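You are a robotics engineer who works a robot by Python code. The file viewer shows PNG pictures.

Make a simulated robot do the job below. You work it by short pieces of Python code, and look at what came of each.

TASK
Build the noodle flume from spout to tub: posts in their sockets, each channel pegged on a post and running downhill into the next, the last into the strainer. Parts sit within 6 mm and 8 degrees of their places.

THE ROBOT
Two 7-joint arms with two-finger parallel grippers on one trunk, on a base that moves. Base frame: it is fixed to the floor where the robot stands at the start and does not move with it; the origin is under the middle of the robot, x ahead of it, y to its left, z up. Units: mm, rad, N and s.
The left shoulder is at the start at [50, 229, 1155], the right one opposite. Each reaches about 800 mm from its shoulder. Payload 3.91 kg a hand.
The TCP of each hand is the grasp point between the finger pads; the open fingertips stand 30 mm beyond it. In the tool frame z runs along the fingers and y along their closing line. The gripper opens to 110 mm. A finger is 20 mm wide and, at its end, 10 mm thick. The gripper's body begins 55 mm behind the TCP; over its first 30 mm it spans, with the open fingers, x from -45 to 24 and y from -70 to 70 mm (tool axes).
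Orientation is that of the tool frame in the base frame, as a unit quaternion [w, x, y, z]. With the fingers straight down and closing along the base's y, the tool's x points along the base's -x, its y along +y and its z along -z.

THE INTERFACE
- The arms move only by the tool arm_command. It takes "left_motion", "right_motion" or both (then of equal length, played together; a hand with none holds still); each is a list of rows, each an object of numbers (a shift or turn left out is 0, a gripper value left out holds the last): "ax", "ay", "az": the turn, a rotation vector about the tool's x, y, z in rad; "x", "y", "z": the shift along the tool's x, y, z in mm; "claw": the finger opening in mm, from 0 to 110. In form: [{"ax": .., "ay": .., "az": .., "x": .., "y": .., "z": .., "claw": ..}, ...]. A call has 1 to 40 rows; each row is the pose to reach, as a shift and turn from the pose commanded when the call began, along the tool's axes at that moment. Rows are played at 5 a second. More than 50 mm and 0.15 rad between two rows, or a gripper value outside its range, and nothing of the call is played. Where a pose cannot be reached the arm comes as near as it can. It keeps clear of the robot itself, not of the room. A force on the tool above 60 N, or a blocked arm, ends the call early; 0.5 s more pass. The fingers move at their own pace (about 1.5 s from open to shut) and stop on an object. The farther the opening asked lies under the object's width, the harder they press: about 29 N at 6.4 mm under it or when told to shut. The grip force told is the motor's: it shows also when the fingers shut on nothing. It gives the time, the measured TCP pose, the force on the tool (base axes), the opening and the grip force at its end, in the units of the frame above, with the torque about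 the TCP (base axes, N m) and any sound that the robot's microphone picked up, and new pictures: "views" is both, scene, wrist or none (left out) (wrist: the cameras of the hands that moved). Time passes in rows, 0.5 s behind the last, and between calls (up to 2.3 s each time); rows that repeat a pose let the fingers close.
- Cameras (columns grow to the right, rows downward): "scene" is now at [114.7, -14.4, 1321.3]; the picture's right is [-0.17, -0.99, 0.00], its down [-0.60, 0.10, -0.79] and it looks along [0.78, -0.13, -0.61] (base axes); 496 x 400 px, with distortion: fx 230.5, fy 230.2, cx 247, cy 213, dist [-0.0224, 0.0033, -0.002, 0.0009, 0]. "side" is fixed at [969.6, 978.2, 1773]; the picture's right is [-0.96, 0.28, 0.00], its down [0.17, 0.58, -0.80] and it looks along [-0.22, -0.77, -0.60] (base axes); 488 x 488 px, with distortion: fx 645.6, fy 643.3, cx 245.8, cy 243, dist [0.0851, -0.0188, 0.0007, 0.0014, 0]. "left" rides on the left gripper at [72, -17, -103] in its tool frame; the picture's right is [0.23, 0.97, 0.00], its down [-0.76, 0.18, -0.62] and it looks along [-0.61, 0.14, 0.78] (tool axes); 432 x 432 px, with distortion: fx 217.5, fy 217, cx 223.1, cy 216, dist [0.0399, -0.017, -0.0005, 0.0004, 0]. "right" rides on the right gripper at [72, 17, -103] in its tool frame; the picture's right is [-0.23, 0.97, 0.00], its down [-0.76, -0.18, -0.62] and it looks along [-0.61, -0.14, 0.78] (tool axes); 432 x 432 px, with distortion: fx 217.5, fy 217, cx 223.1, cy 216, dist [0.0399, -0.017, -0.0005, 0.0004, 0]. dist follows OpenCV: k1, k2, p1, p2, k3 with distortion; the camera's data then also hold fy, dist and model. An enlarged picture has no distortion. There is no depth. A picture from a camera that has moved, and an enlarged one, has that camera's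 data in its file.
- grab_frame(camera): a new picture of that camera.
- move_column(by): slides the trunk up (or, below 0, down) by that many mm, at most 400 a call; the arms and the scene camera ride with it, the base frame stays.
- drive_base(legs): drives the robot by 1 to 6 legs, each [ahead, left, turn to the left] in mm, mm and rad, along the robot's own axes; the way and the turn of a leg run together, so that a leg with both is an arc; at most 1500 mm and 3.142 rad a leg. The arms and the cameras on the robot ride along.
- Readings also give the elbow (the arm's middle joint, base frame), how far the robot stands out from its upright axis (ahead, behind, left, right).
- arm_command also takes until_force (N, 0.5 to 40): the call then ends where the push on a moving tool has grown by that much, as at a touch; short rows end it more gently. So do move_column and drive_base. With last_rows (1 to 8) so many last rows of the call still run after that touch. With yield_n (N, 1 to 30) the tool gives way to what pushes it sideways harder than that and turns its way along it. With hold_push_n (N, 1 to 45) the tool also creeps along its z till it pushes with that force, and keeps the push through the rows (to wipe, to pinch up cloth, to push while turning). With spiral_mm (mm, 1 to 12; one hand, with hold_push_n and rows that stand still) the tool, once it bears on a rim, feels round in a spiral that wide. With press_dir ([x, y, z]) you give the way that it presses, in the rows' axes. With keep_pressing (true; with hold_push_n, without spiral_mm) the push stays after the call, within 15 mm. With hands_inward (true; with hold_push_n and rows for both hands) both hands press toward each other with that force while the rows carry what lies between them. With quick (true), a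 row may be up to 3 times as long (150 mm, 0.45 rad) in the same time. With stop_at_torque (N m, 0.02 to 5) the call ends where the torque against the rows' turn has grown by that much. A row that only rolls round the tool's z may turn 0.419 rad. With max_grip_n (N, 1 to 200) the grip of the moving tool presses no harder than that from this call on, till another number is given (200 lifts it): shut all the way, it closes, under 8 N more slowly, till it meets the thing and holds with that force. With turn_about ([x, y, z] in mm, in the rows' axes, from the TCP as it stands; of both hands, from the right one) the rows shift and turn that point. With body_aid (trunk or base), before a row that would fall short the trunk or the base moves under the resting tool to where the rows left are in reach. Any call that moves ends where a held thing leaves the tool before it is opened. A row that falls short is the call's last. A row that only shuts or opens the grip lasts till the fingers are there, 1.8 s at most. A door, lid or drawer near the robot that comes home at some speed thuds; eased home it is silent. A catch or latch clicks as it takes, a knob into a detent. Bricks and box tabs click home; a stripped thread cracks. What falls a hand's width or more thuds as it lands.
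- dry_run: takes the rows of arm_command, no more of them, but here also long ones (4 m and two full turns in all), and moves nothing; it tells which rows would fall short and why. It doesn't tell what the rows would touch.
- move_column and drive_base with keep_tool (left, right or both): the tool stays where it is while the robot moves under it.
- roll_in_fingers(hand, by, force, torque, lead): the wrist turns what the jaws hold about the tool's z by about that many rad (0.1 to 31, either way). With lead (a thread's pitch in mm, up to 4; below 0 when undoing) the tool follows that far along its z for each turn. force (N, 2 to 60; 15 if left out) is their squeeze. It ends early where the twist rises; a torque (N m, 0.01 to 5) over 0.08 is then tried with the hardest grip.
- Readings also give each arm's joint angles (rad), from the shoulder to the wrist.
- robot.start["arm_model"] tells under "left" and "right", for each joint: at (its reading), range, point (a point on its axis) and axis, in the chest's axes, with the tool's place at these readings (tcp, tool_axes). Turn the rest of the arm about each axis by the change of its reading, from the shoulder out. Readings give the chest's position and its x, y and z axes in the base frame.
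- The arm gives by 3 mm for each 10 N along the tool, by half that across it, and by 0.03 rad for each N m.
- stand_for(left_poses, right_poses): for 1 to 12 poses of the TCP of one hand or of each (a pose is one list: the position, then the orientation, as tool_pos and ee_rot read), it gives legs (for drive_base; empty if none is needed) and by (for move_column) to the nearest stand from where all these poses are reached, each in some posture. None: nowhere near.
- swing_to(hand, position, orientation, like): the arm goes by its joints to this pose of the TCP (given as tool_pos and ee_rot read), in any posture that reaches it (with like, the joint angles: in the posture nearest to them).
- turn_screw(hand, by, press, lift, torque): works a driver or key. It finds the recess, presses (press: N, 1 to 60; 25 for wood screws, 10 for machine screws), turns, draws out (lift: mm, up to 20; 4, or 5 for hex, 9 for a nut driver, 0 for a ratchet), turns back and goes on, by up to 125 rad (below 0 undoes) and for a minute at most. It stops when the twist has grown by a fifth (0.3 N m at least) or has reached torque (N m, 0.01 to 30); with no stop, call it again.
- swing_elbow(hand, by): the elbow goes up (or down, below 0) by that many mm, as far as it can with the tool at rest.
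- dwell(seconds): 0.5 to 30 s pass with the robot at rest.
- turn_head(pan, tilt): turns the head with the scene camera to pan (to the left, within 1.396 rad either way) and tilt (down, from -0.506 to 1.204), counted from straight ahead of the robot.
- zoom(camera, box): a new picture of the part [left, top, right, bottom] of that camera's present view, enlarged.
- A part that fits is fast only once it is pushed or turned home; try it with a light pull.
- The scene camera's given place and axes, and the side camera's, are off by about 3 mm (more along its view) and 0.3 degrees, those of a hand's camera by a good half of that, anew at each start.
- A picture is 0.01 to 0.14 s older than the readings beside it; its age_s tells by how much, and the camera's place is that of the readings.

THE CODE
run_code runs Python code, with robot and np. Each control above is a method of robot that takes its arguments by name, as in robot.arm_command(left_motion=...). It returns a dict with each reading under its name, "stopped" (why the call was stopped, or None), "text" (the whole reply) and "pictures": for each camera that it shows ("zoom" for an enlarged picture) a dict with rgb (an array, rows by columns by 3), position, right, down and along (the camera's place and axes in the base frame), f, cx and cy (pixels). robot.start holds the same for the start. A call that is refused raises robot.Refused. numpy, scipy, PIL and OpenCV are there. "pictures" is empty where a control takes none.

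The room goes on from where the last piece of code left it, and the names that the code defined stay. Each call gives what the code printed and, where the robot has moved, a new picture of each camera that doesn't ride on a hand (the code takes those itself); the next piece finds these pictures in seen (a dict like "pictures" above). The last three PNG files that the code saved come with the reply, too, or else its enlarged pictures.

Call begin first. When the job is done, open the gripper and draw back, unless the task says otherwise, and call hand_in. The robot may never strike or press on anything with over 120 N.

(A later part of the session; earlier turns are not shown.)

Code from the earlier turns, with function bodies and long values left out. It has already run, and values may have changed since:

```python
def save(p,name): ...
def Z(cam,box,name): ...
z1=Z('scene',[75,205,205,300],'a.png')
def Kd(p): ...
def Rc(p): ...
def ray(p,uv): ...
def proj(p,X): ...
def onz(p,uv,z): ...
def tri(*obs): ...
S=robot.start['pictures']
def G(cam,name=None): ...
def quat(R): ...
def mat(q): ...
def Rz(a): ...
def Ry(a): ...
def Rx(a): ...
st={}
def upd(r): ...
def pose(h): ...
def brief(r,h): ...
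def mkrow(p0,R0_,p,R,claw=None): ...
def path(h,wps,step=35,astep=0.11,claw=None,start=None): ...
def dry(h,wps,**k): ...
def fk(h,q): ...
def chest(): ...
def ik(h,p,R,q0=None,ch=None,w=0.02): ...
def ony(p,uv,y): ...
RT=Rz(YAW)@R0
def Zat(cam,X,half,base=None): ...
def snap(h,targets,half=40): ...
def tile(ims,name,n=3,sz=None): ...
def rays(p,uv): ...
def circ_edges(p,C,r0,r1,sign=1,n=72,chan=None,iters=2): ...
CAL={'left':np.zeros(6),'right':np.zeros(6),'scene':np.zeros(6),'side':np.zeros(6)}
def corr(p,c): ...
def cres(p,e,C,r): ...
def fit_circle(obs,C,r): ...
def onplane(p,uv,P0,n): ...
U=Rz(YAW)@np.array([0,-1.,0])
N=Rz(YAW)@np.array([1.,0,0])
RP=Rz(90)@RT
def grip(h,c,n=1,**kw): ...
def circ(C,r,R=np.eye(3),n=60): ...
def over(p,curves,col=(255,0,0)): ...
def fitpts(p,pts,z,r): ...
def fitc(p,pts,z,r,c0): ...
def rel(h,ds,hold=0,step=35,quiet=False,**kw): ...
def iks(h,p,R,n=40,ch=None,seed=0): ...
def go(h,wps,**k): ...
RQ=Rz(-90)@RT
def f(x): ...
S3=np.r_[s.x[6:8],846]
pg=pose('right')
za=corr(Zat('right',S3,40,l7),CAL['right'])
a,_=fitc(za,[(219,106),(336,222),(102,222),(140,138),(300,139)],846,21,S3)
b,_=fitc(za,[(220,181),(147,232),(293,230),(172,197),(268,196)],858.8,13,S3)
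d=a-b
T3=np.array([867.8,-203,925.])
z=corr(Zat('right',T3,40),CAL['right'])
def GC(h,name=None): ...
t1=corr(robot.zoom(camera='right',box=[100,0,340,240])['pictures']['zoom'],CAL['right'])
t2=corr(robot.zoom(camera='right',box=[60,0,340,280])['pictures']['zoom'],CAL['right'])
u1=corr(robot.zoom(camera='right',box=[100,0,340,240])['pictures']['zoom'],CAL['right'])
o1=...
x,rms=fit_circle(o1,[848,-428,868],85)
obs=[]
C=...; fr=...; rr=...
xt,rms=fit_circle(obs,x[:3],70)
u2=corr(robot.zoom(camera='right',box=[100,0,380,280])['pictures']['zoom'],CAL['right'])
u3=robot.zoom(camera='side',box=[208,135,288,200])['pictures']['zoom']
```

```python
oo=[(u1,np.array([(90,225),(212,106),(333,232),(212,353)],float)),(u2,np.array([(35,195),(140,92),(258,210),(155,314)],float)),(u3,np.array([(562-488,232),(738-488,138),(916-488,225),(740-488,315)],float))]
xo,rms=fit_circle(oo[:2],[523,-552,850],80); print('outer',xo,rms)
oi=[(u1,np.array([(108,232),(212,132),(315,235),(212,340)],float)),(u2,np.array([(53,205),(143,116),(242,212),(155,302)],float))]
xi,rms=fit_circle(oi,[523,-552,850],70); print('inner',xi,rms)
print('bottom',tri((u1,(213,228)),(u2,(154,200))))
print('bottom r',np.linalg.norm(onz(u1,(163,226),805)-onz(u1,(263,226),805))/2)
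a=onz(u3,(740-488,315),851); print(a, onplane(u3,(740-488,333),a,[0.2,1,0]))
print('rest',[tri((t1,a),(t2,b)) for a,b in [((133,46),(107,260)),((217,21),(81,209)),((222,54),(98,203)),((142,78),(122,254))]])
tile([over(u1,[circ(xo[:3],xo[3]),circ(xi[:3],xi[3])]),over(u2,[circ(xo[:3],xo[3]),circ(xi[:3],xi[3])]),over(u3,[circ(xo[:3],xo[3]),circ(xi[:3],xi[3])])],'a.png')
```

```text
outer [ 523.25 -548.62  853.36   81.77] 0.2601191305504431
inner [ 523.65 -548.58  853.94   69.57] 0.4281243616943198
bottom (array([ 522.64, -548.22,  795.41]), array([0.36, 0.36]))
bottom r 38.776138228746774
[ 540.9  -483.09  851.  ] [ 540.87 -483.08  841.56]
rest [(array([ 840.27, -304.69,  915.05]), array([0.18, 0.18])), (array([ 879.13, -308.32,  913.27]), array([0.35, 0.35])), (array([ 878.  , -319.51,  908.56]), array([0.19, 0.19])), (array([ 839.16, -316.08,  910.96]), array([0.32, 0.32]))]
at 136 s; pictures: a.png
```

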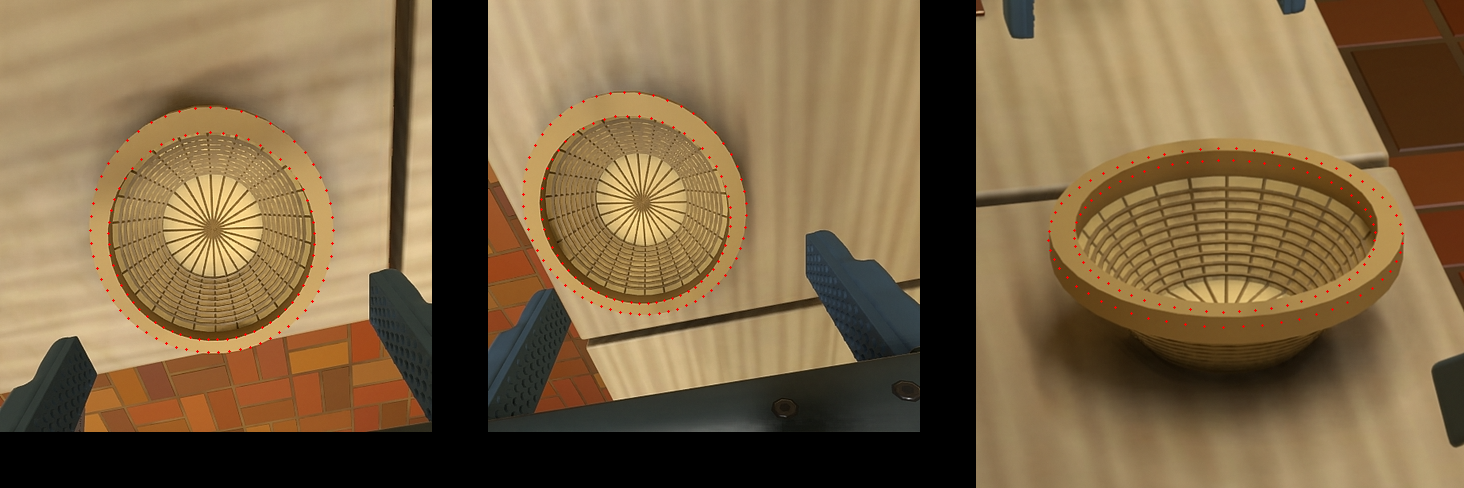

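```python
STR=np.array([523.4,-548.5,853.5]); TUB=np.array([849.5,-427.6,866.5])
gp=STR-N*76
dry('right',[(gp+[0,0,100],RQ),(gp+[0,0,20.5],RQ),(gp+[0,0,110],RQ),(TUB-N*76+[0,0,110],RQ),(TUB-N*76+[0,0,30],RQ)])
go('right',[(gp+[0,0,100],RQ),(gp+[0,0,42],RQ)],claw=32,step=25,hold=2)
v1=GC('right')
za=corr(Zat('right',gp,60),CAL['right']); zc=Zat('side',gp,25)
tile([v1['rgb'],over(za,[circ(STR,82,n=200),circ(STR,70,n=200)]),zc['rgb']],'a.png')
```

```text
23 rows: every row is in reach
t=138.5 stop=None right p=[ 448.2 -541.8  895.2] F=[ 0.3  0.  -0.1] M=[ 0.01 -0.01  0.02] open=32.6 gf=0.0 q=[ 1.46  1.96 -1.87  2.16 -1.76  1.22 -1.33] elbow=[ 170.5 -566.3 1192.9] chest=[ 259.5  -48.4 1186.2]
   > right joints allow a turn about the tool's z of: [4.363, -1.571]
at 138 s; pictures: scene, side, a.png
```

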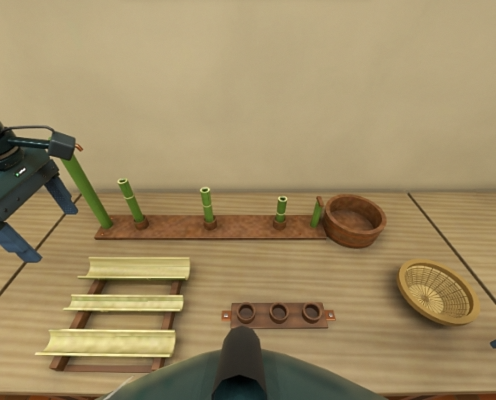

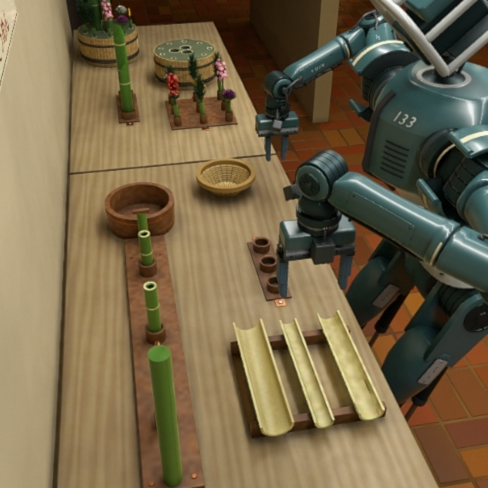

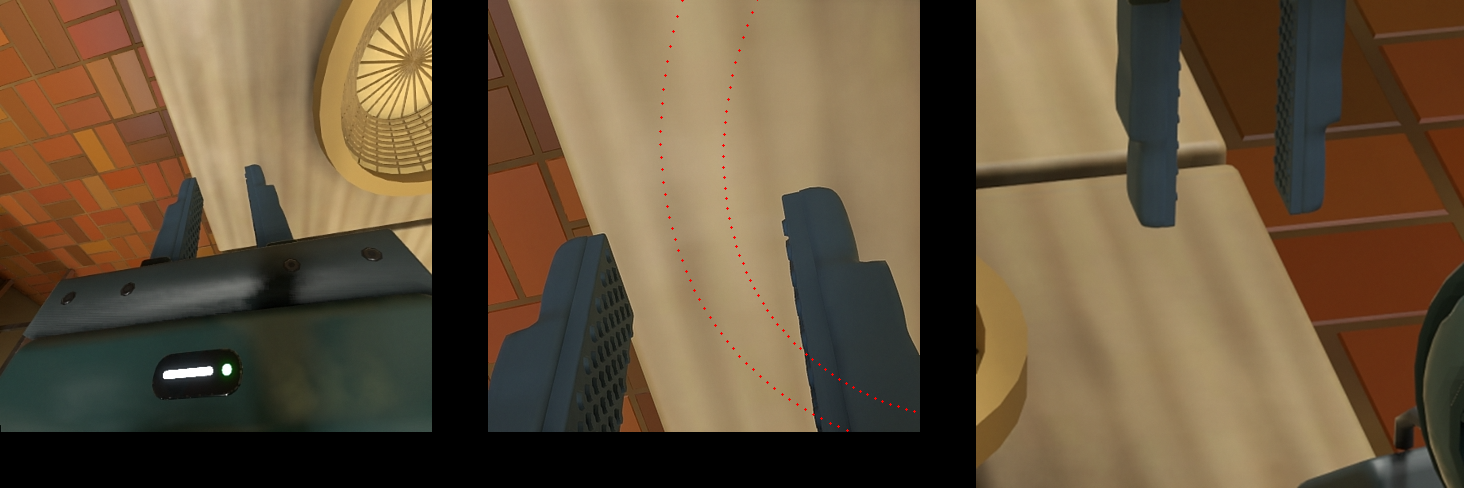

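```python
print(st['right_tool_pos'])
p,R=pose('right')
print('tips by side cam',onplane(zc,(1152-976,226),p-U*10,U),onplane(zc,(1302-976,213),p-U*10,U))
print('strainer by side',onz(seen['side'],(225,173),858),'before',onz(S['side'],(248.5,165),858))
r=rel('right',[[0,0,110]],step=25,hold=1); print(r['text'])
go('right',[([590,-490,1020],RQ)],hold=2)
u4=corr(robot.zoom(camera='right',box=[80,0,360,280])['pictures']['zoom'],CAL['right'])
u5=robot.zoom(camera='side',box=[185,143,265,208])['pictures']['zoom']
tile([u4['rgb'],u5['rgb']],'a.png')
```

```text
[448.2, -541.8, 895.2]
tips by side cam [ 471.46 -533.73  868.73] [ 427.14 -529.99  868.12]
strainer by side [ 599.48 -522.04  858.  ] before [ 524.84 -546.41  858.  ]
t=140.1 stop=None right p=[ 446.  -539.6 1005.1] F=[ 0.8 -0.5 -0.5] M=[-0.01  0.    0.04] open=32.6 gf=0.0 q=[ 1.51  2.04 -1.48  2.23 -1.53  1.58 -1.37] elbow=[ 145.1 -557.3 1194.2] chest=[ 259.1  -47.  1181.4]
   > right joints allow a turn about the tool's z of: [4.363, -1.571]
time: 140.1
left_tool_pos: [641.5, 228.7, 1098.9]
left_ee_rot: [0.002, -0.674, 0.738, -0.001]
left_ft_force: [-0.2, 0.1, -0.1]
left_moment: [0.0, 0.02, -0.03]
left_opening: 90.1
left_gripper_force: 0.0
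left_joint angles: [2.016, 1.267, -1.696, 2.121, -1.302, 1.754, -0.709]
left_elbow: [454.0, 457.6, 1230.8]
right_tool_pos: [446.0, -539.6, 1005.1]
right_ee_rot: [-0.002, 0.737, 0.676, -0.001]
right_ft_force: [0.8, -0.5, -0.5]
right_moment: [-0.01, 0.0, 0.04]
right_opening: 32.6
right_gripper_force: 0.0
right_joint angles: [1.508, 2.035, -1.484, 2.229, -1.529, 1.58, -1.374]
right_elbow: [145.1, -557.3, 1194.2]
right joints allow a turn about the tool's z of: [4.363, -1.571]
trunk travel left (down, up): [-407.0, 96.0]
robot x, y, heading: [259.7, -43.6, -0.082]
stands out: [417.0, 295.0, 583.0, 570.0]
chest position: [259.1, -47.0, 1181.4]
chest axes: [[0.9965, -0.0835, 0.0], [0.0835, 0.9965, 0.0], [0.0, 0.0, 1.0]]
head pan, tilt: [0.002, 0.75]
t=141.7 stop=None right p=[ 591.1 -492.6 1021.6] F=[-0.2  0.  -0.3] M=[-0.03 -0.04  0.03] open=32.6 gf=0.1 q=[ 1.47  1.5  -1.37  1.98 -1.54  1.66 -1.08] elbow=[ 306.1 -588.4 1181.8] chest=[ 258.9  -47.  1181.4]
   > right joints allow a turn about the tool's z of: [4.014, -1.92]
at 142 s; pictures: scene, side, a.png
```

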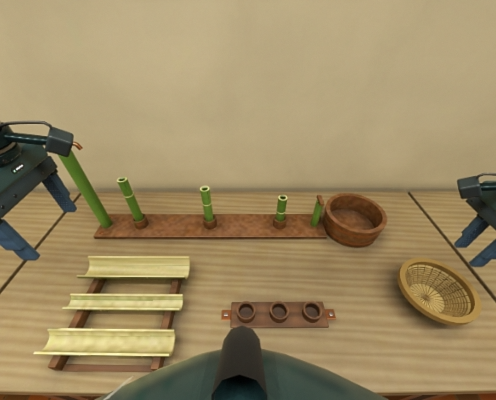

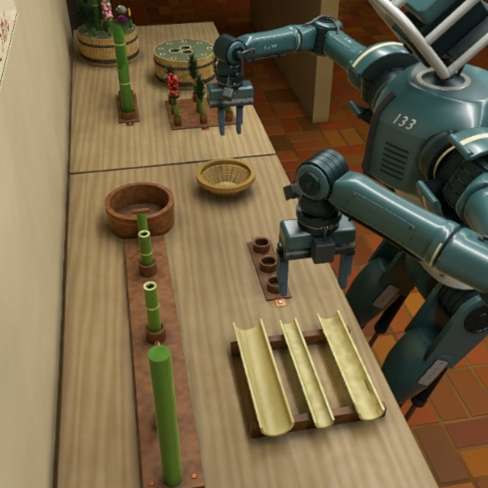

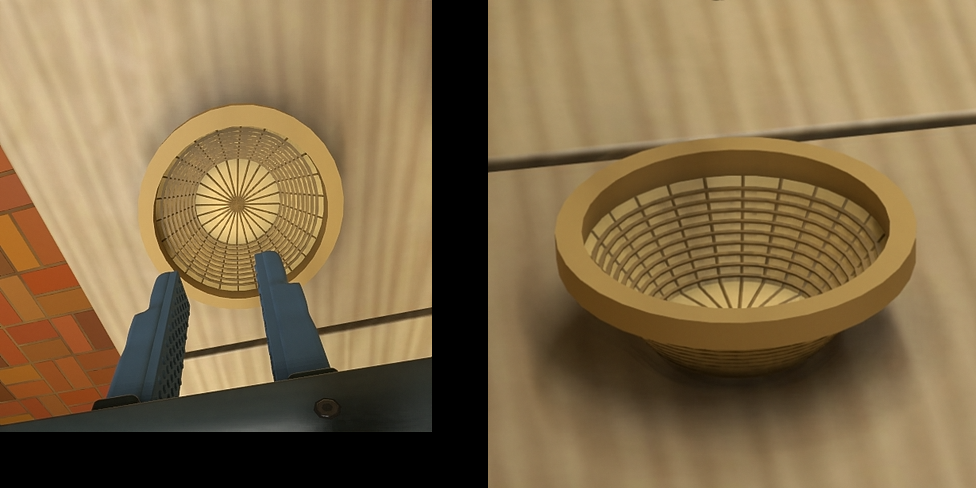

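```python
C0,_=fitc(u4,[(138,205),(240,104),(344,205),(170,130),(318,135)],853.5,82,[598,-524]); print(C0,_)
e,C,rr,fr=circ_edges(u4,np.r_[C0,853.5],66,74); print(C,rr,fr)
STR=np.r_[C0,853.5]; gp=STR-N*76
go('right',[(gp+[0,0,120],RQ)],step=25,hold=1)
go('right',[(gp+[0,0,48],RQ)],step=10,hold=2)
v1=GC('right')
za=corr(Zat('right',gp,70),CAL['right']); zc=Zat('side',gp,25)
tile([v1['rgb'],over(za,[circ(STR,82,n=200),circ(STR,70,n=200)]),zc['rgb']],'a.png')
```

```text
[ 598.12 -521.7 ] [-0.27 -0.89  0.54  1.2  -0.15]
[ 597.5  -523.22  853.5 ] 70.13139343799365 0.6944444444444444
t=142.9 stop=None right p=[ 523.2 -514.1  972. ] F=[-0.3 -0.5 -0.5] M=[-0.02  0.   -0.02] open=32.6 gf=0.1 q=[ 1.36  1.75 -1.45  2.13 -1.59  1.46 -1.19] elbow=[ 229.7 -583.9 1190.7] chest=[ 258.9  -47.  1181.4]
   > right joints allow a turn about the tool's z of: [4.189, -1.745]
t=145.0 stop=None right p=[ 521.1 -516.1  903.1] F=[ 0.7 -0.7 -0.3] M=[ 0.02 -0.02  0.  ] open=32.6 gf=0.2 q=[ 1.23  1.7  -1.57  2.08 -1.7   1.25 -1.17] elbow=[ 246.6 -584.3 1187.7] chest=[ 259.   -46.9 1181.4]
   > right joints allow a turn about the tool's z of: [4.189, -1.745]
at 145 s; pictures: scene, side, a.png
```

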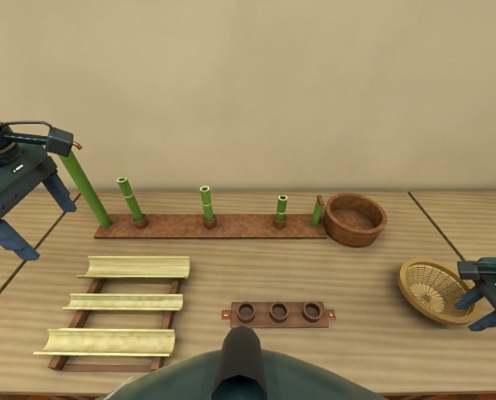

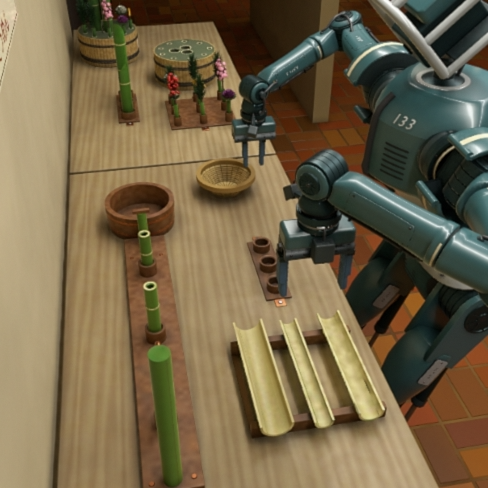

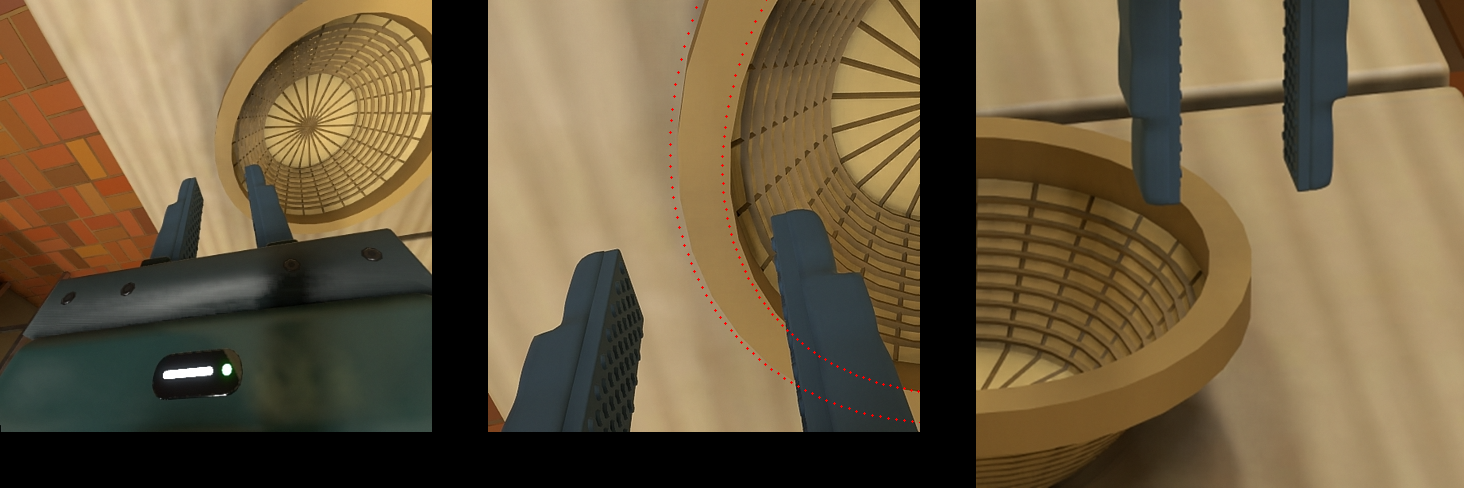

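```python
go('right',[(gp+N*1.5+[0,0,36],RQ),(gp+N*1.5+[0,0,20],RQ)],step=5,hold=1,until_force=3)
zc=Zat('side',gp,25); za=corr(Zat('right',gp,70),CAL['right'])
tile([za['rgb'],zc['rgb']],'a.png')
```

```text
t=146.8 stop=None right p=[ 523.8 -514.8  871.5] F=[ 0.  -0.3 -0.9] M=[-0.02  0.01  0.  ] open=32.6 gf=0.0 q=[ 1.18  1.65 -1.62  2.04 -1.75  1.17 -1.15] elbow=[ 260.3 -589.2 1183.4] chest=[ 259.1  -47.  1181.4]
   > right joints allow a turn about the tool's z of: [4.014, -1.745]
at 147 s; pictures: scene, side, a.png
```

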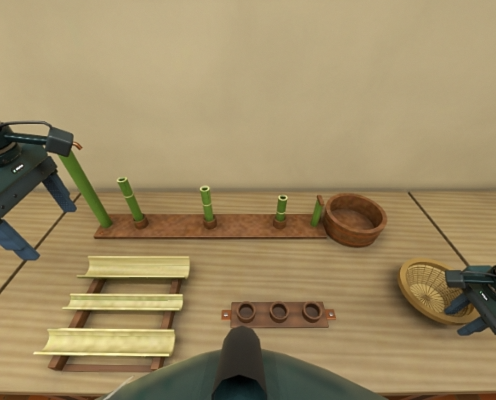

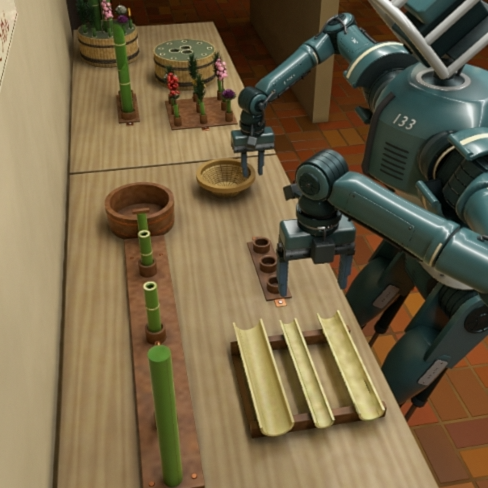

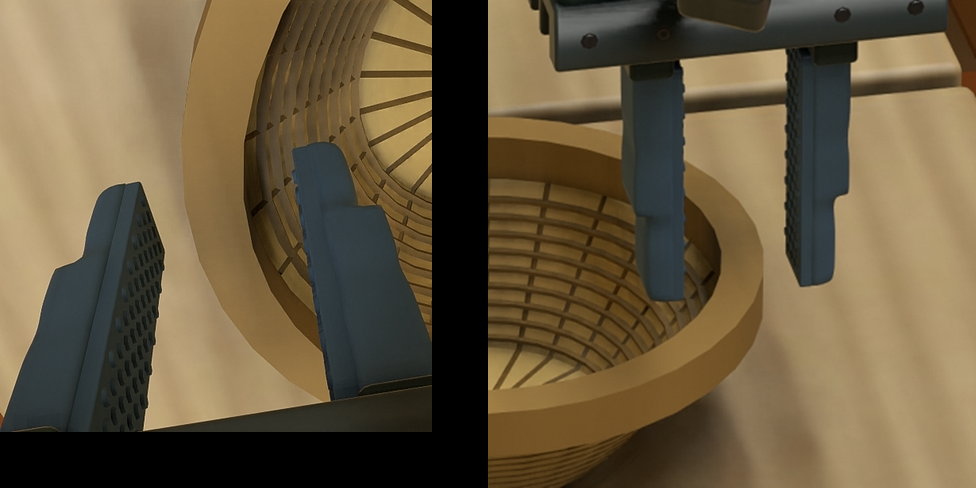

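```python
rel('right',[[0,0,2]],hold=1)
grip('right',14); grip('right',0); pg=pose('right')
r=upd(robot.arm_command(right_motion=[dict(z=-k) for k in (2,5,10,18,28,38,45,50,50)])); brief(r,'right')
zc=Zat('side',STR+[-20,0,40],45); za=corr(robot.zoom(camera='right',box=[170,0,432,262])['pictures']['zoom'],CAL['right'])
p,R=pose('right'); Cs=STR+(p-pg[0])
tile([over(za,[circ(Cs,82,n=200),circ(Cs,70,n=200)]),over(zc,[circ(Cs+[0,4,4],82,n=100)])],'a.png')
```

```text
t=147.3 stop=None right p=[ 523.7 -514.7  873.2] F=[-0.7  0.2  0.6] M=[-0.01  0.01  0.  ] open=32.6 gf=0.1 q=[ 1.18  1.66 -1.61  2.04 -1.75  1.17 -1.15] elbow=[ 258.3 -588.7 1184.2] chest=[ 259.1  -46.9 1181.4]
   > right joints allow a turn about the tool's z of: [4.014, -1.745]
t=148.1 stop=None right p=[ 524.1 -514.8  875. ] F=[-0.1  0.2 -0.1] M=[-0.04  0.02 -0.01] open=14.3 gf=0.0 q=[ 1.18  1.66 -1.61  2.05 -1.75  1.18 -1.15] elbow=[ 258.3 -588.7 1184.2] chest=[ 259.1  -47.  1181.4]
   > right joints allow a turn about the tool's z of: [4.014, -1.745]
t=148.7 stop=None right p=[ 524.2 -514.8  875. ] F=[-0.4  1.   0.2] M=[-0.02 -0.02 -0.04] open=10.8 gf=28.7 q=[ 1.18  1.66 -1.61  2.05 -1.75  1.18 -1.15] elbow=[ 258.3 -588.7 1184.2] chest=[ 259.1  -47.  1181.4]
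   > right joints allow a turn about the tool's z of: [4.014, -1.745]
t=150.6 stop=None right p=[ 525.3 -514.2  924.1] F=[-0.3 -1.2  0.1] M=[-0.01  0.04 -0.02] open=10.7 gf=29.4 q=[ 1.23  1.71 -1.5   2.09 -1.66  1.32 -1.18] elbow=[ 242.4 -588.2 1194.9] chest=[ 259.2  -47.  1181.4]
   > right joints allow a turn about the tool's z of: [4.189, -1.745]
at 151 s; pictures: scene, side, a.png
```

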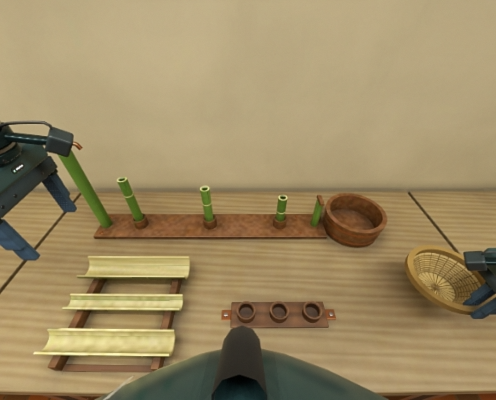

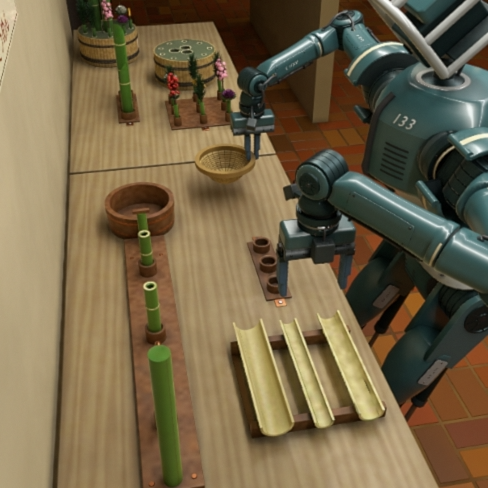

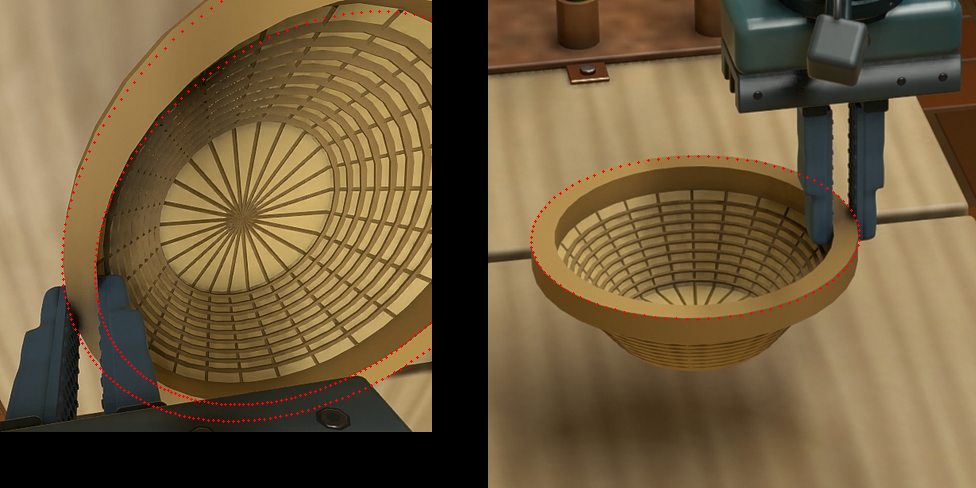

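```python
e,C,rr,fr=circ_edges(za,Cs+[1,3,0],66.5,74); print(C,rr,fr,C-p)
off=C-p
go('right',[(p+[0,0,45],RQ),(TUB-off+[0,0,85],RQ)],step=20,hold=2)
go('right',[(TUB-off+[0,0,40],RQ)],step=10,hold=2)
p,R=pose('right'); Cs=p+off; print(Cs)
zc=Zat('side',TUB+[-10,0,20],50); za=corr(robot.zoom(camera='right',box=[170,0,432,262])['pictures']['zoom'],CAL['right'])
zb=Zat('scene',TUB+[0,0,10],50)
tile([over(za,[circ(Cs,82,n=200),circ(Cs,70,n=200),circ(TUB,88,n=200)]),over(zc,[circ(Cs+[0,4,4],82,n=100),circ(TUB+[0,4,4],88,n=100)]),zb['rgb']],'a.png')
```

```text
[ 600.64 -519.34  902.6 ] 70.36597000612737 0.6222222222222222 [ 75.34  -5.14 -21.5 ]
t=154.6 stop=None right p=[ 773.1 -423.5  972.6] F=[ 0.2 -0.4 -0.2] M=[ 0.01  0.06 -0.01] open=10.7 gf=28.9 q=[ 1.4   0.85 -1.36  1.34 -1.7   1.62 -1.11] elbow=[ 491.7 -516.5 1149.6] chest=[ 259.8  -46.9 1184.7]
   > right joints allow a turn about the tool's z of: [4.014, -1.92]
t=156.0 stop=None right p=[ 775.4 -420.6  929. ] F=[ 0.5 -0.4 -0.1] M=[-0.01  0.07  0.03] open=10.7 gf=28.3 q=[ 1.32  0.84 -1.38  1.31 -1.73  1.53 -1.11] elbow=[ 488.5 -513.6 1133.4] chest=[ 259.9  -46.8 1184.7]
   > right joints allow a turn about the tool's z of: [4.014, -1.92]
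[ 850.74 -425.74  907.5 ]
at 156 s; pictures: scene, side, a.png
```

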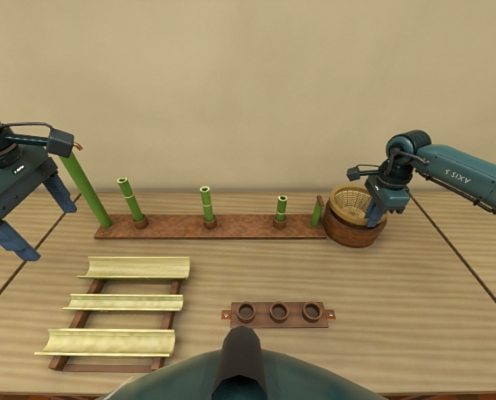

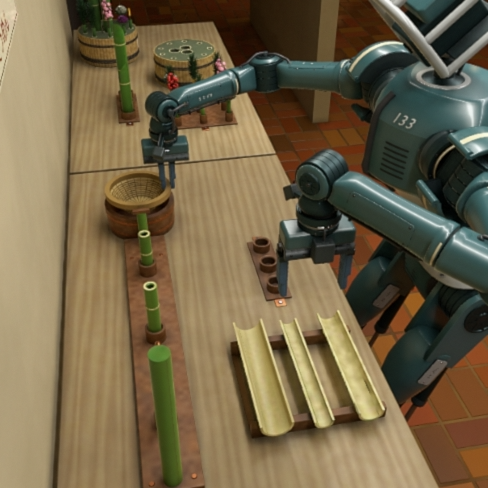

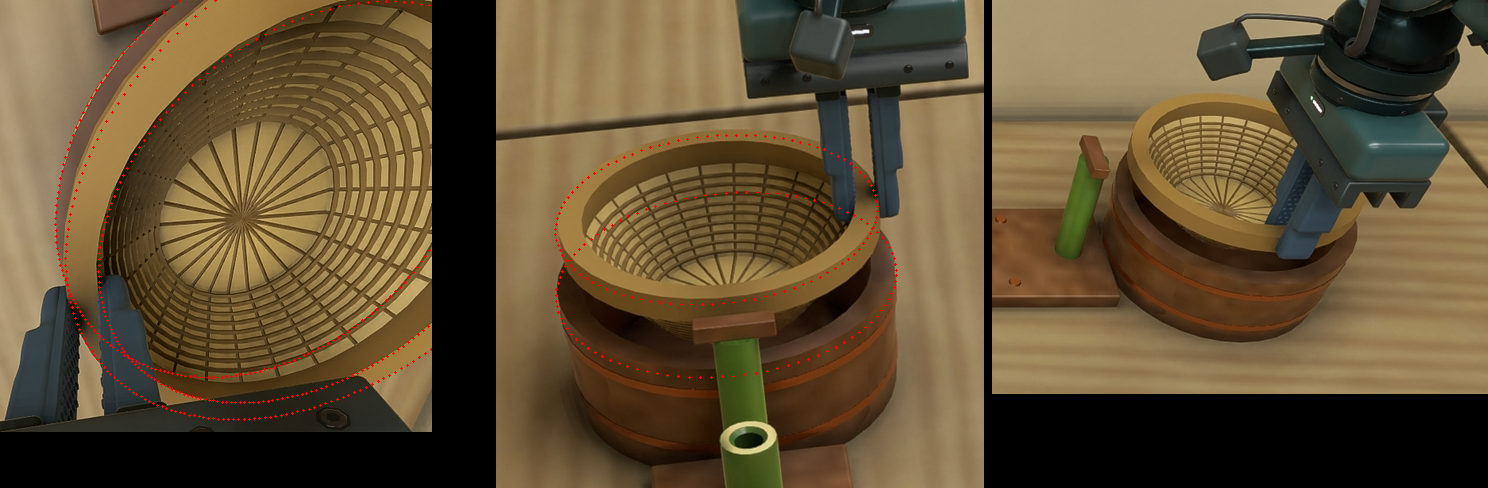

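```python
rel('right',[[-0.8,-1.5,-15]],step=5,hold=1,until_force=3)
rel('right',[[0,0,-22]],step=1.5,until_force=3)
p,R=pose('right'); print(p+off)
zc=Zat('side',TUB+[-10,0,10],50); zb=Zat('scene',TUB+[0,0,10],45)
tile([zc['rgb'],zb['rgb']],'a.png')
```

```text
t=157.2 stop=None right p=[ 772.7 -423.2  913.5] F=[ 0.4  0.1 -0.9] M=[-0.01  0.05  0.01] open=10.7 gf=29.3 q=[ 1.3   0.84 -1.39  1.3  -1.74  1.5  -1.11] elbow=[ 486.3 -516.5 1127.6] chest=[ 260.   -46.8 1184.7]
   > right joints allow a turn about the tool's z of: [4.189, -1.745]
t=159.7 stop=stopped in row 10 (right hand): the force on the tool changed by as much as was asked; the commanded pose now lies on the row's line, as far along as the tool got right p=[ 772.6 -423.6  902.2] F=[ 0.6 -0.3 -0.2] M=[0.01 0.02 0.  ] open=10.7 gf=28.9 q=[ 1.28  0.83 -1.39  1.29 -1.75  1.48 -1.11] elbow=[ 488.3 -511.3 1124.6] chest=[ 259.9  -46.8 1184.7]
   > right joints allow a turn about the tool's z of: [4.189, -1.745]
   > stopped in row 10 (right hand): the force on the tool changed by as much as was asked; the commanded pose now lies on the row's line, as far along as the tool got
[ 847.94 -428.74  880.7 ]
at 160 s; pictures: scene, side, a.png
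```

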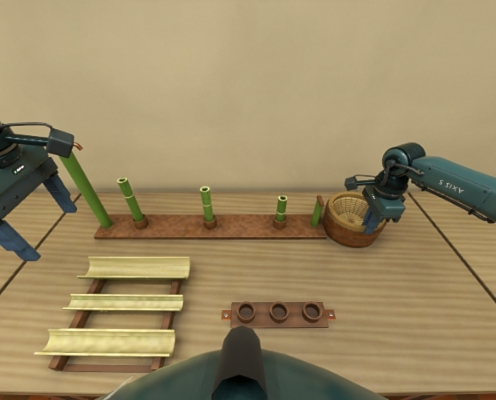

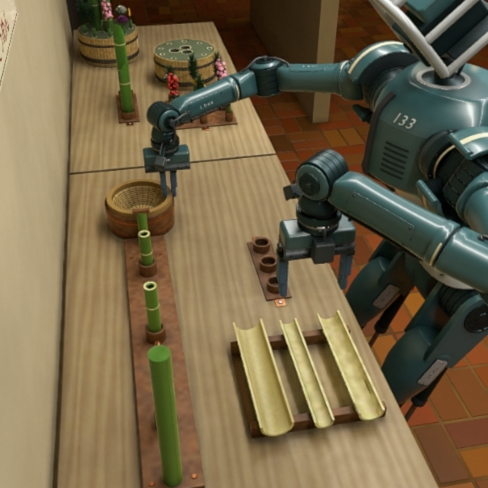

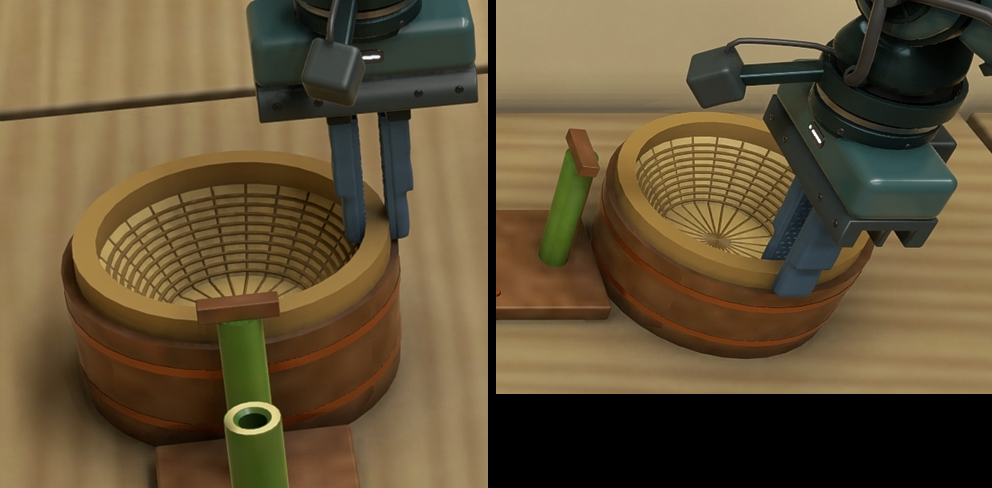

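```python
grip('right',26)
rel('right',[[0,0,30],[0,0,80]],step=12)
go('right',[([850,-410,1050],RQ)],hold=2,claw=110)
t3=corr(robot.zoom(camera='right',box=[110,20,330,200])['pictures']['zoom'],CAL['right'])
e,C,rr,fr=circ_edges(t3,TUB+[0,0,12.5],66,74); print(C,rr,fr)
e,C,rr,fr=circ_edges(t3,TUB+[0,0,12.5],79,85,sign=-1); print(C,rr,fr)
zc=Zat('side',TUB+[-10,0,10],50); zb=Zat('scene',TUB+[0,0,10],45)
tile([over(t3,[circ(TUB,88,n=100)]),zc['rgb'],zb['rgb']],'a.png')
```

```text
t=160.2 stop=None right p=[ 772.6 -423.5  902.1] F=[ 0.1  0.1 -0.1] M=[-0.02  0.02  0.  ] open=25.9 gf=0.0 q=[ 1.28  0.83 -1.39  1.29 -1.75  1.48 -1.11] elbow=[ 488.3 -511.3 1124.6] chest=[ 259.9  -46.8 1184.7]
   > right joints allow a turn about the tool's z of: [4.189, -1.745]
t=162.2 stop=None right p=[ 773.  -423.   983.2] F=[-0.5 -0.3  0.2] M=[ 0.01 -0.03 -0.02] open=25.9 gf=0.1 q=[ 1.41  0.85 -1.34  1.34 -1.7   1.64 -1.1 ] elbow=[ 486.  -515.5 1153.9] chest=[ 259.8  -46.7 1184.7]
   > right joints allow a turn about the tool's z of: [4.014, -1.92]
t=163.5 stop=None right p=[ 850.  -410.5 1050. ] F=[-0.3 -0.1  0.1] M=[-0.02  0.    0.01] open=110.0 gf=0.2 q=[ 1.58  0.53 -1.35  0.79 -1.72  1.75 -1.31] elbow=[ 554.6 -441.9 1190.9] chest=[ 260.   -46.6 1184.7]
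   > right joints allow a turn about the tool's z of: [4.363, -1.571]
[ 849.21 -427.35  879.  ] 70.64044197131146 0.6805555555555556
[ 849.37 -427.25  879.  ] 82.77056923181448 0.6388888888888888
at 163 s; pictures: scene, side, a.png
```

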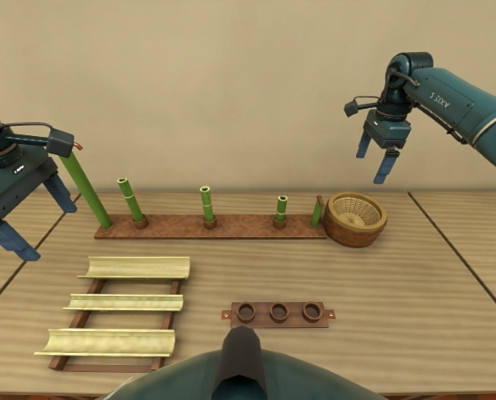

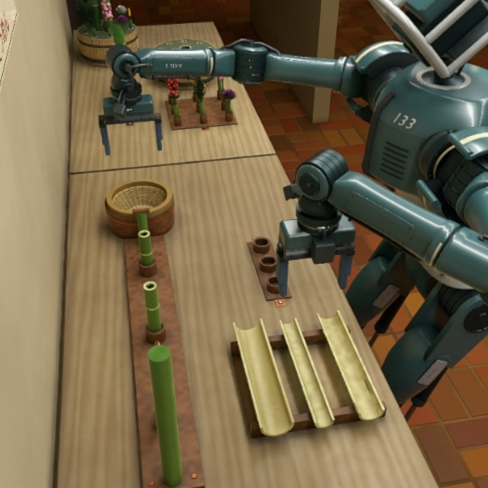

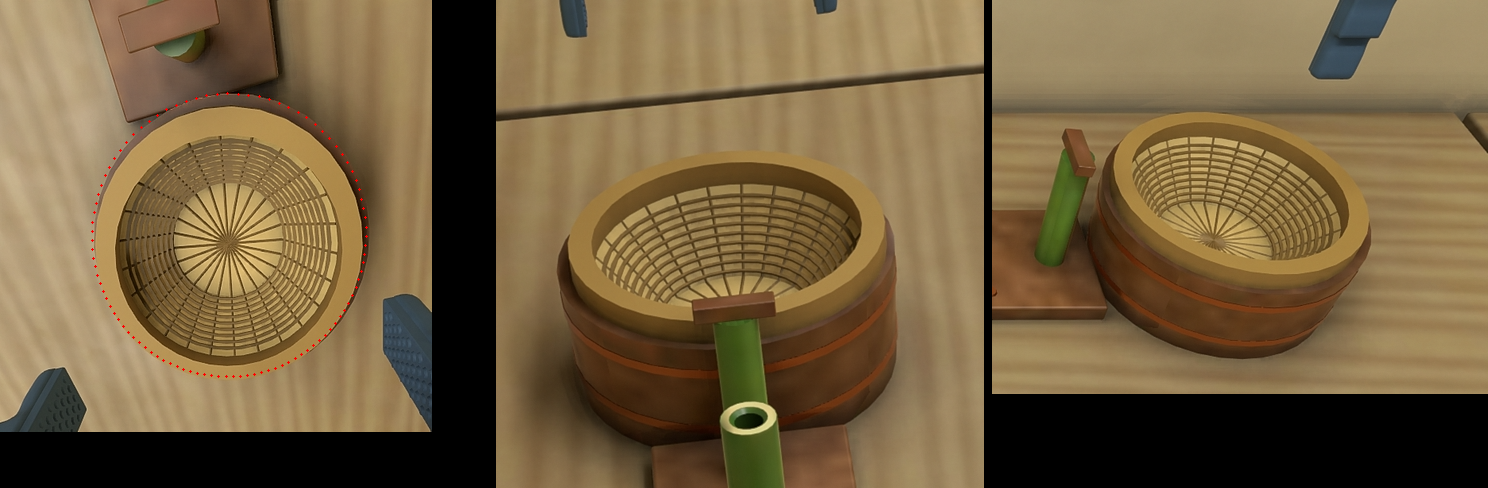

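```python
go('right',[([620,-480,1100],RQ)])
go('left',[([700,215,1010],RP)],hold=2,claw=110)
c1=corr(robot.zoom(camera='left',box=[60,0,432,260])['pictures']['zoom'],CAL['left'])
go('left',[([800,200,1010],Rz(180)@RT),([790,200,960],Rz(180)@RT)],hold=2)
c2=corr(robot.zoom(camera='left',box=[20,20,400,260])['pictures']['zoom'],CAL['left'])
save(c1,'a.png');save(c2,'b.png')
```

```text
t=165.5 stop=None right p=[ 620.3 -481.5 1099.6] F=[ 0.4 -0.3 -0.3] M=[-0.02  0.01 -0.01] open=110.0 gf=0.1 q=[ 1.54  1.34 -1.19  1.85 -1.48  1.91 -1.05] elbow=[ 355.8 -582.  1187.6] chest=[ 260.   -46.7 1184.7]
   > right joints allow a turn about the tool's z of: [4.014, -1.92]
t=166.9 stop=None left p=[ 699.9  216.1 1008.4] F=[1.4 0.6 0. ] M=[-0.04 -0.04  0.01] open=110.1 gf=0.1 q=[ 1.79  1.13 -1.78  1.96 -1.49  1.52 -0.76] elbow=[ 497.3  437.7 1215.2] chest=[ 259.7  -46.8 1184.7]
   > left joints allow a turn about the tool's z of: [2.094, -3.665]
t=170.8 stop=None left p=[788.7 198.1 961.4] F=[-0.6  0.6  0.9] M=[-0.03  0.01  0.02] open=110.1 gf=0.2 q=[ 1.7   0.88 -1.86  1.56 -1.49  1.38  0.65] elbow=[ 559.8  385.3 1207.7] chest=[ 260.   -46.6 1185.8]
   > left joints allow a turn about the tool's z of: [3.665, -2.269]
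at 171 s; pictures: scene, side, a.png, b.png
```

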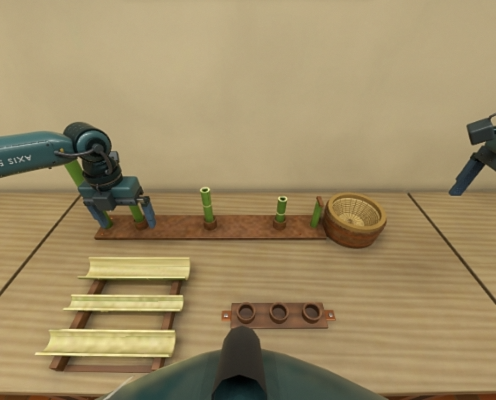

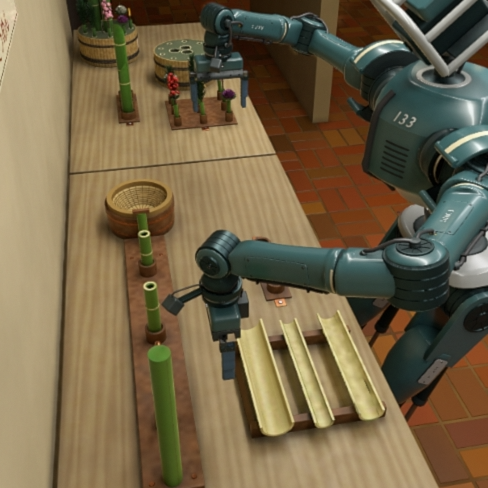

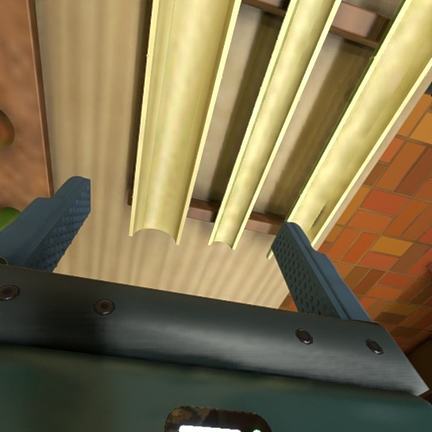

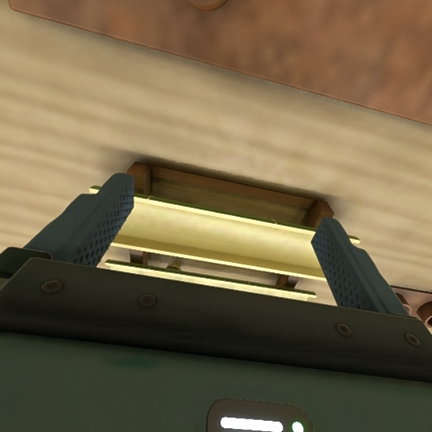

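```python
for nm,uv,P0 in (('A',(240,124),[726.7,323.7,0]),('B',(208,198),[641.2,329.7,0]),('C',(322,276),[556.5,336.3,0])):
    X=onplane(z1,uv,P0,N); print(nm,X,'from +y end',np.dot(X-P0,U))
go('left',[([760,200,1020],Rz(180)@RT),([718,240,1020],RP),([718,240,990],RP)],hold=2)
c3=corr(robot.zoom(camera='left',box=[130,0,330,230])['pictures']['zoom'],CAL['left'])
go('left',[([706,110,990],RP)],hold=2)
c4=corr(robot.zoom(camera='left',box=[130,0,330,230])['pictures']['zoom'],CAL['left'])
tile([c3['rgb'],c4['rgb']],'a.png')
```

```text
A [720.41 249.06 810.74] from +y end 74.90961630985142
B [635.03 256.52 809.75] from +y end 73.44170055563643
C [541.36 156.75 810.06] from +y end 180.18965728636041
t=174.9 stop=None left p=[718.9 241.3 989.5] F=[-0.6  1.2 -0.1] M=[-0.04 -0.03  0.  ] open=110.1 gf=0.0 q=[ 1.81  1.14 -1.88  1.87 -1.5   1.46 -0.85] elbow=[ 493.5  440.7 1213.6] chest=[ 261.2  -46.4 1181.8]
   > left joints allow a turn about the tool's z of: [2.094, -3.84]
t=176.3 stop=None left p=[705.1 109.6 989.9] F=[-0.8  1.1 -0.9] M=[ 0.02 -0.05  0.01] open=110.1 gf=0.1 q=[ 1.76  0.83 -1.81  1.92 -1.49  1.43 -0.49] elbow=[ 564.5  374.  1224. ] chest=[ 261.2  -46.1 1181.7]
   > left joints allow a turn about the tool's z of: [2.443, -3.491]
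at 176 s; pictures: scene, side, a.png
```

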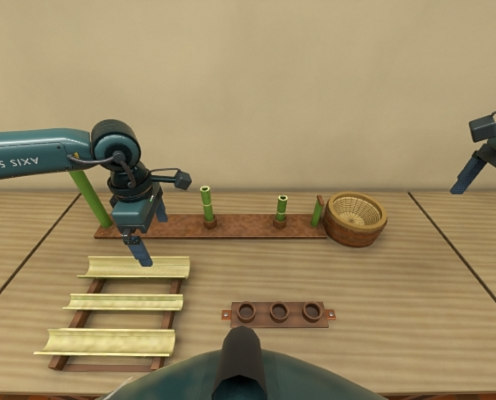

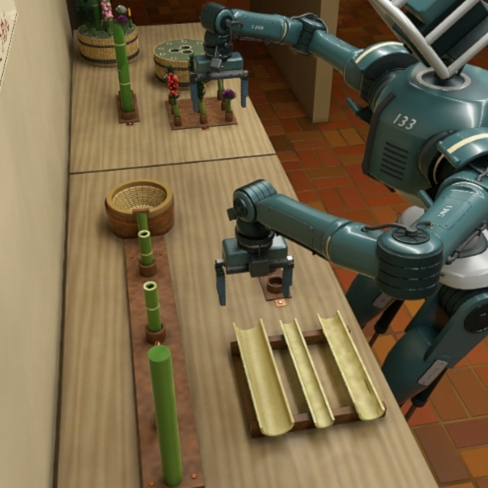

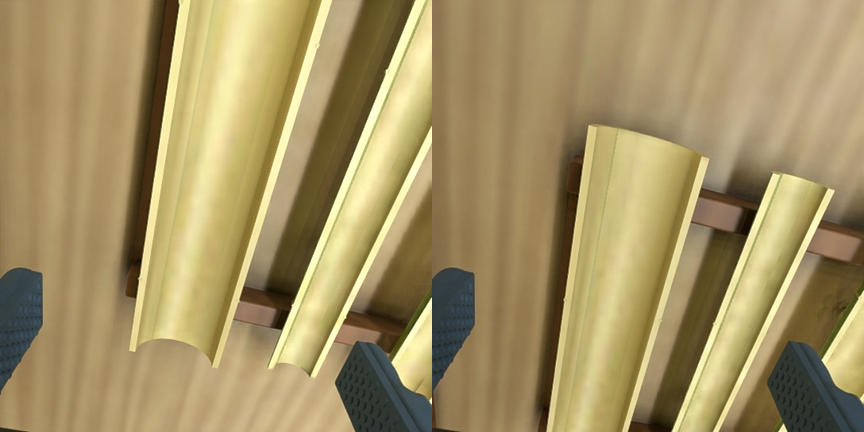

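```python
for z in (855.5,857.5):
    a=[onz(c3,(129,351),z),onz(c3,(217,368),z),onz(c4,(156,124),z),onz(c4,(277,158),z)]
    print(z,np.array(a),np.linalg.norm(a[0]-a[1]),np.linalg.norm(a[2]-a[3]),np.linalg.norm(a[0]+a[1]-a[2]-a[3])/2)
A0=(a[0]+a[1])/2; A1=(a[2]+a[3])/2; dA=(A1-A0)/np.linalg.norm(A1-A0); print(A0,A1,np.degrees(np.arctan2(dA[0],-dA[1])))
z=846
b=[onz(c3,(268,367),z),onz(c3,(316,378),z),onz(c4,(341,172),z),onz(c4,(403,190),z)]
B0=(b[0]+b[1])/2; B1=(b[2]+b[3])/2; dB=(B1-B0)/np.linalg.norm(B1-B0); print(B0,B1,np.degrees(np.arctan2(dB[0],-dB[1])),np.linalg.norm(b[0]-b[1]),np.linalg.norm(B1-B0))
gA=A0+dA*92
go('left',[(gA+[0,0,110],RP),(gA+[0,0,50],RP)],claw=80,step=20,hold=2)
w=GC('left','a.png')
zb=Zat('scene',gA,60); zc=Zat('side',gA,60)
tile([over(w,[np.linspace(a[0],a[2],60),np.linspace(a[1],a[3],60)]),zb['rgb'],zc['rgb']],'a.png')
```

```text
855.5 [[757.72 318.65 855.5 ]
 [698.21 323.53 855.5 ]
 [734.91  57.65 855.5 ]
 [674.6   63.38 855.5 ]] 59.71087341042926 60.58091888959957 261.60700400362697
857.5 [[757.48 317.39 857.5 ]
 [698.47 322.23 857.5 ]
 [734.74  57.47 857.5 ]
 [674.94  63.16 857.5 ]] 59.20558624584328 60.07147294557899 260.5194639275851
[727.97 319.81 857.5 ] [704.84  60.32 857.5 ] -5.0938867327159425
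[643.44 325.86 846.  ] [620.27  67.84 846.  ] -5.132632328315434 36.55075306829019 259.0613360953176
t=178.8 stop=None left p=[722.5 227.  907.2] F=[-0.9  0.5 -0.7] M=[0.02 0.02 0.03] open=80.1 gf=0.1 q=[ 1.65  1.08 -1.93  1.83 -1.61  1.28 -0.83] elbow=[ 512.5  428.2 1188.2] chest=[ 259.8  -46.3 1180.2]
   > left joints allow a turn about the tool's z of: [2.094, -3.84]
at 179 s; pictures: scene, side, a.png
```

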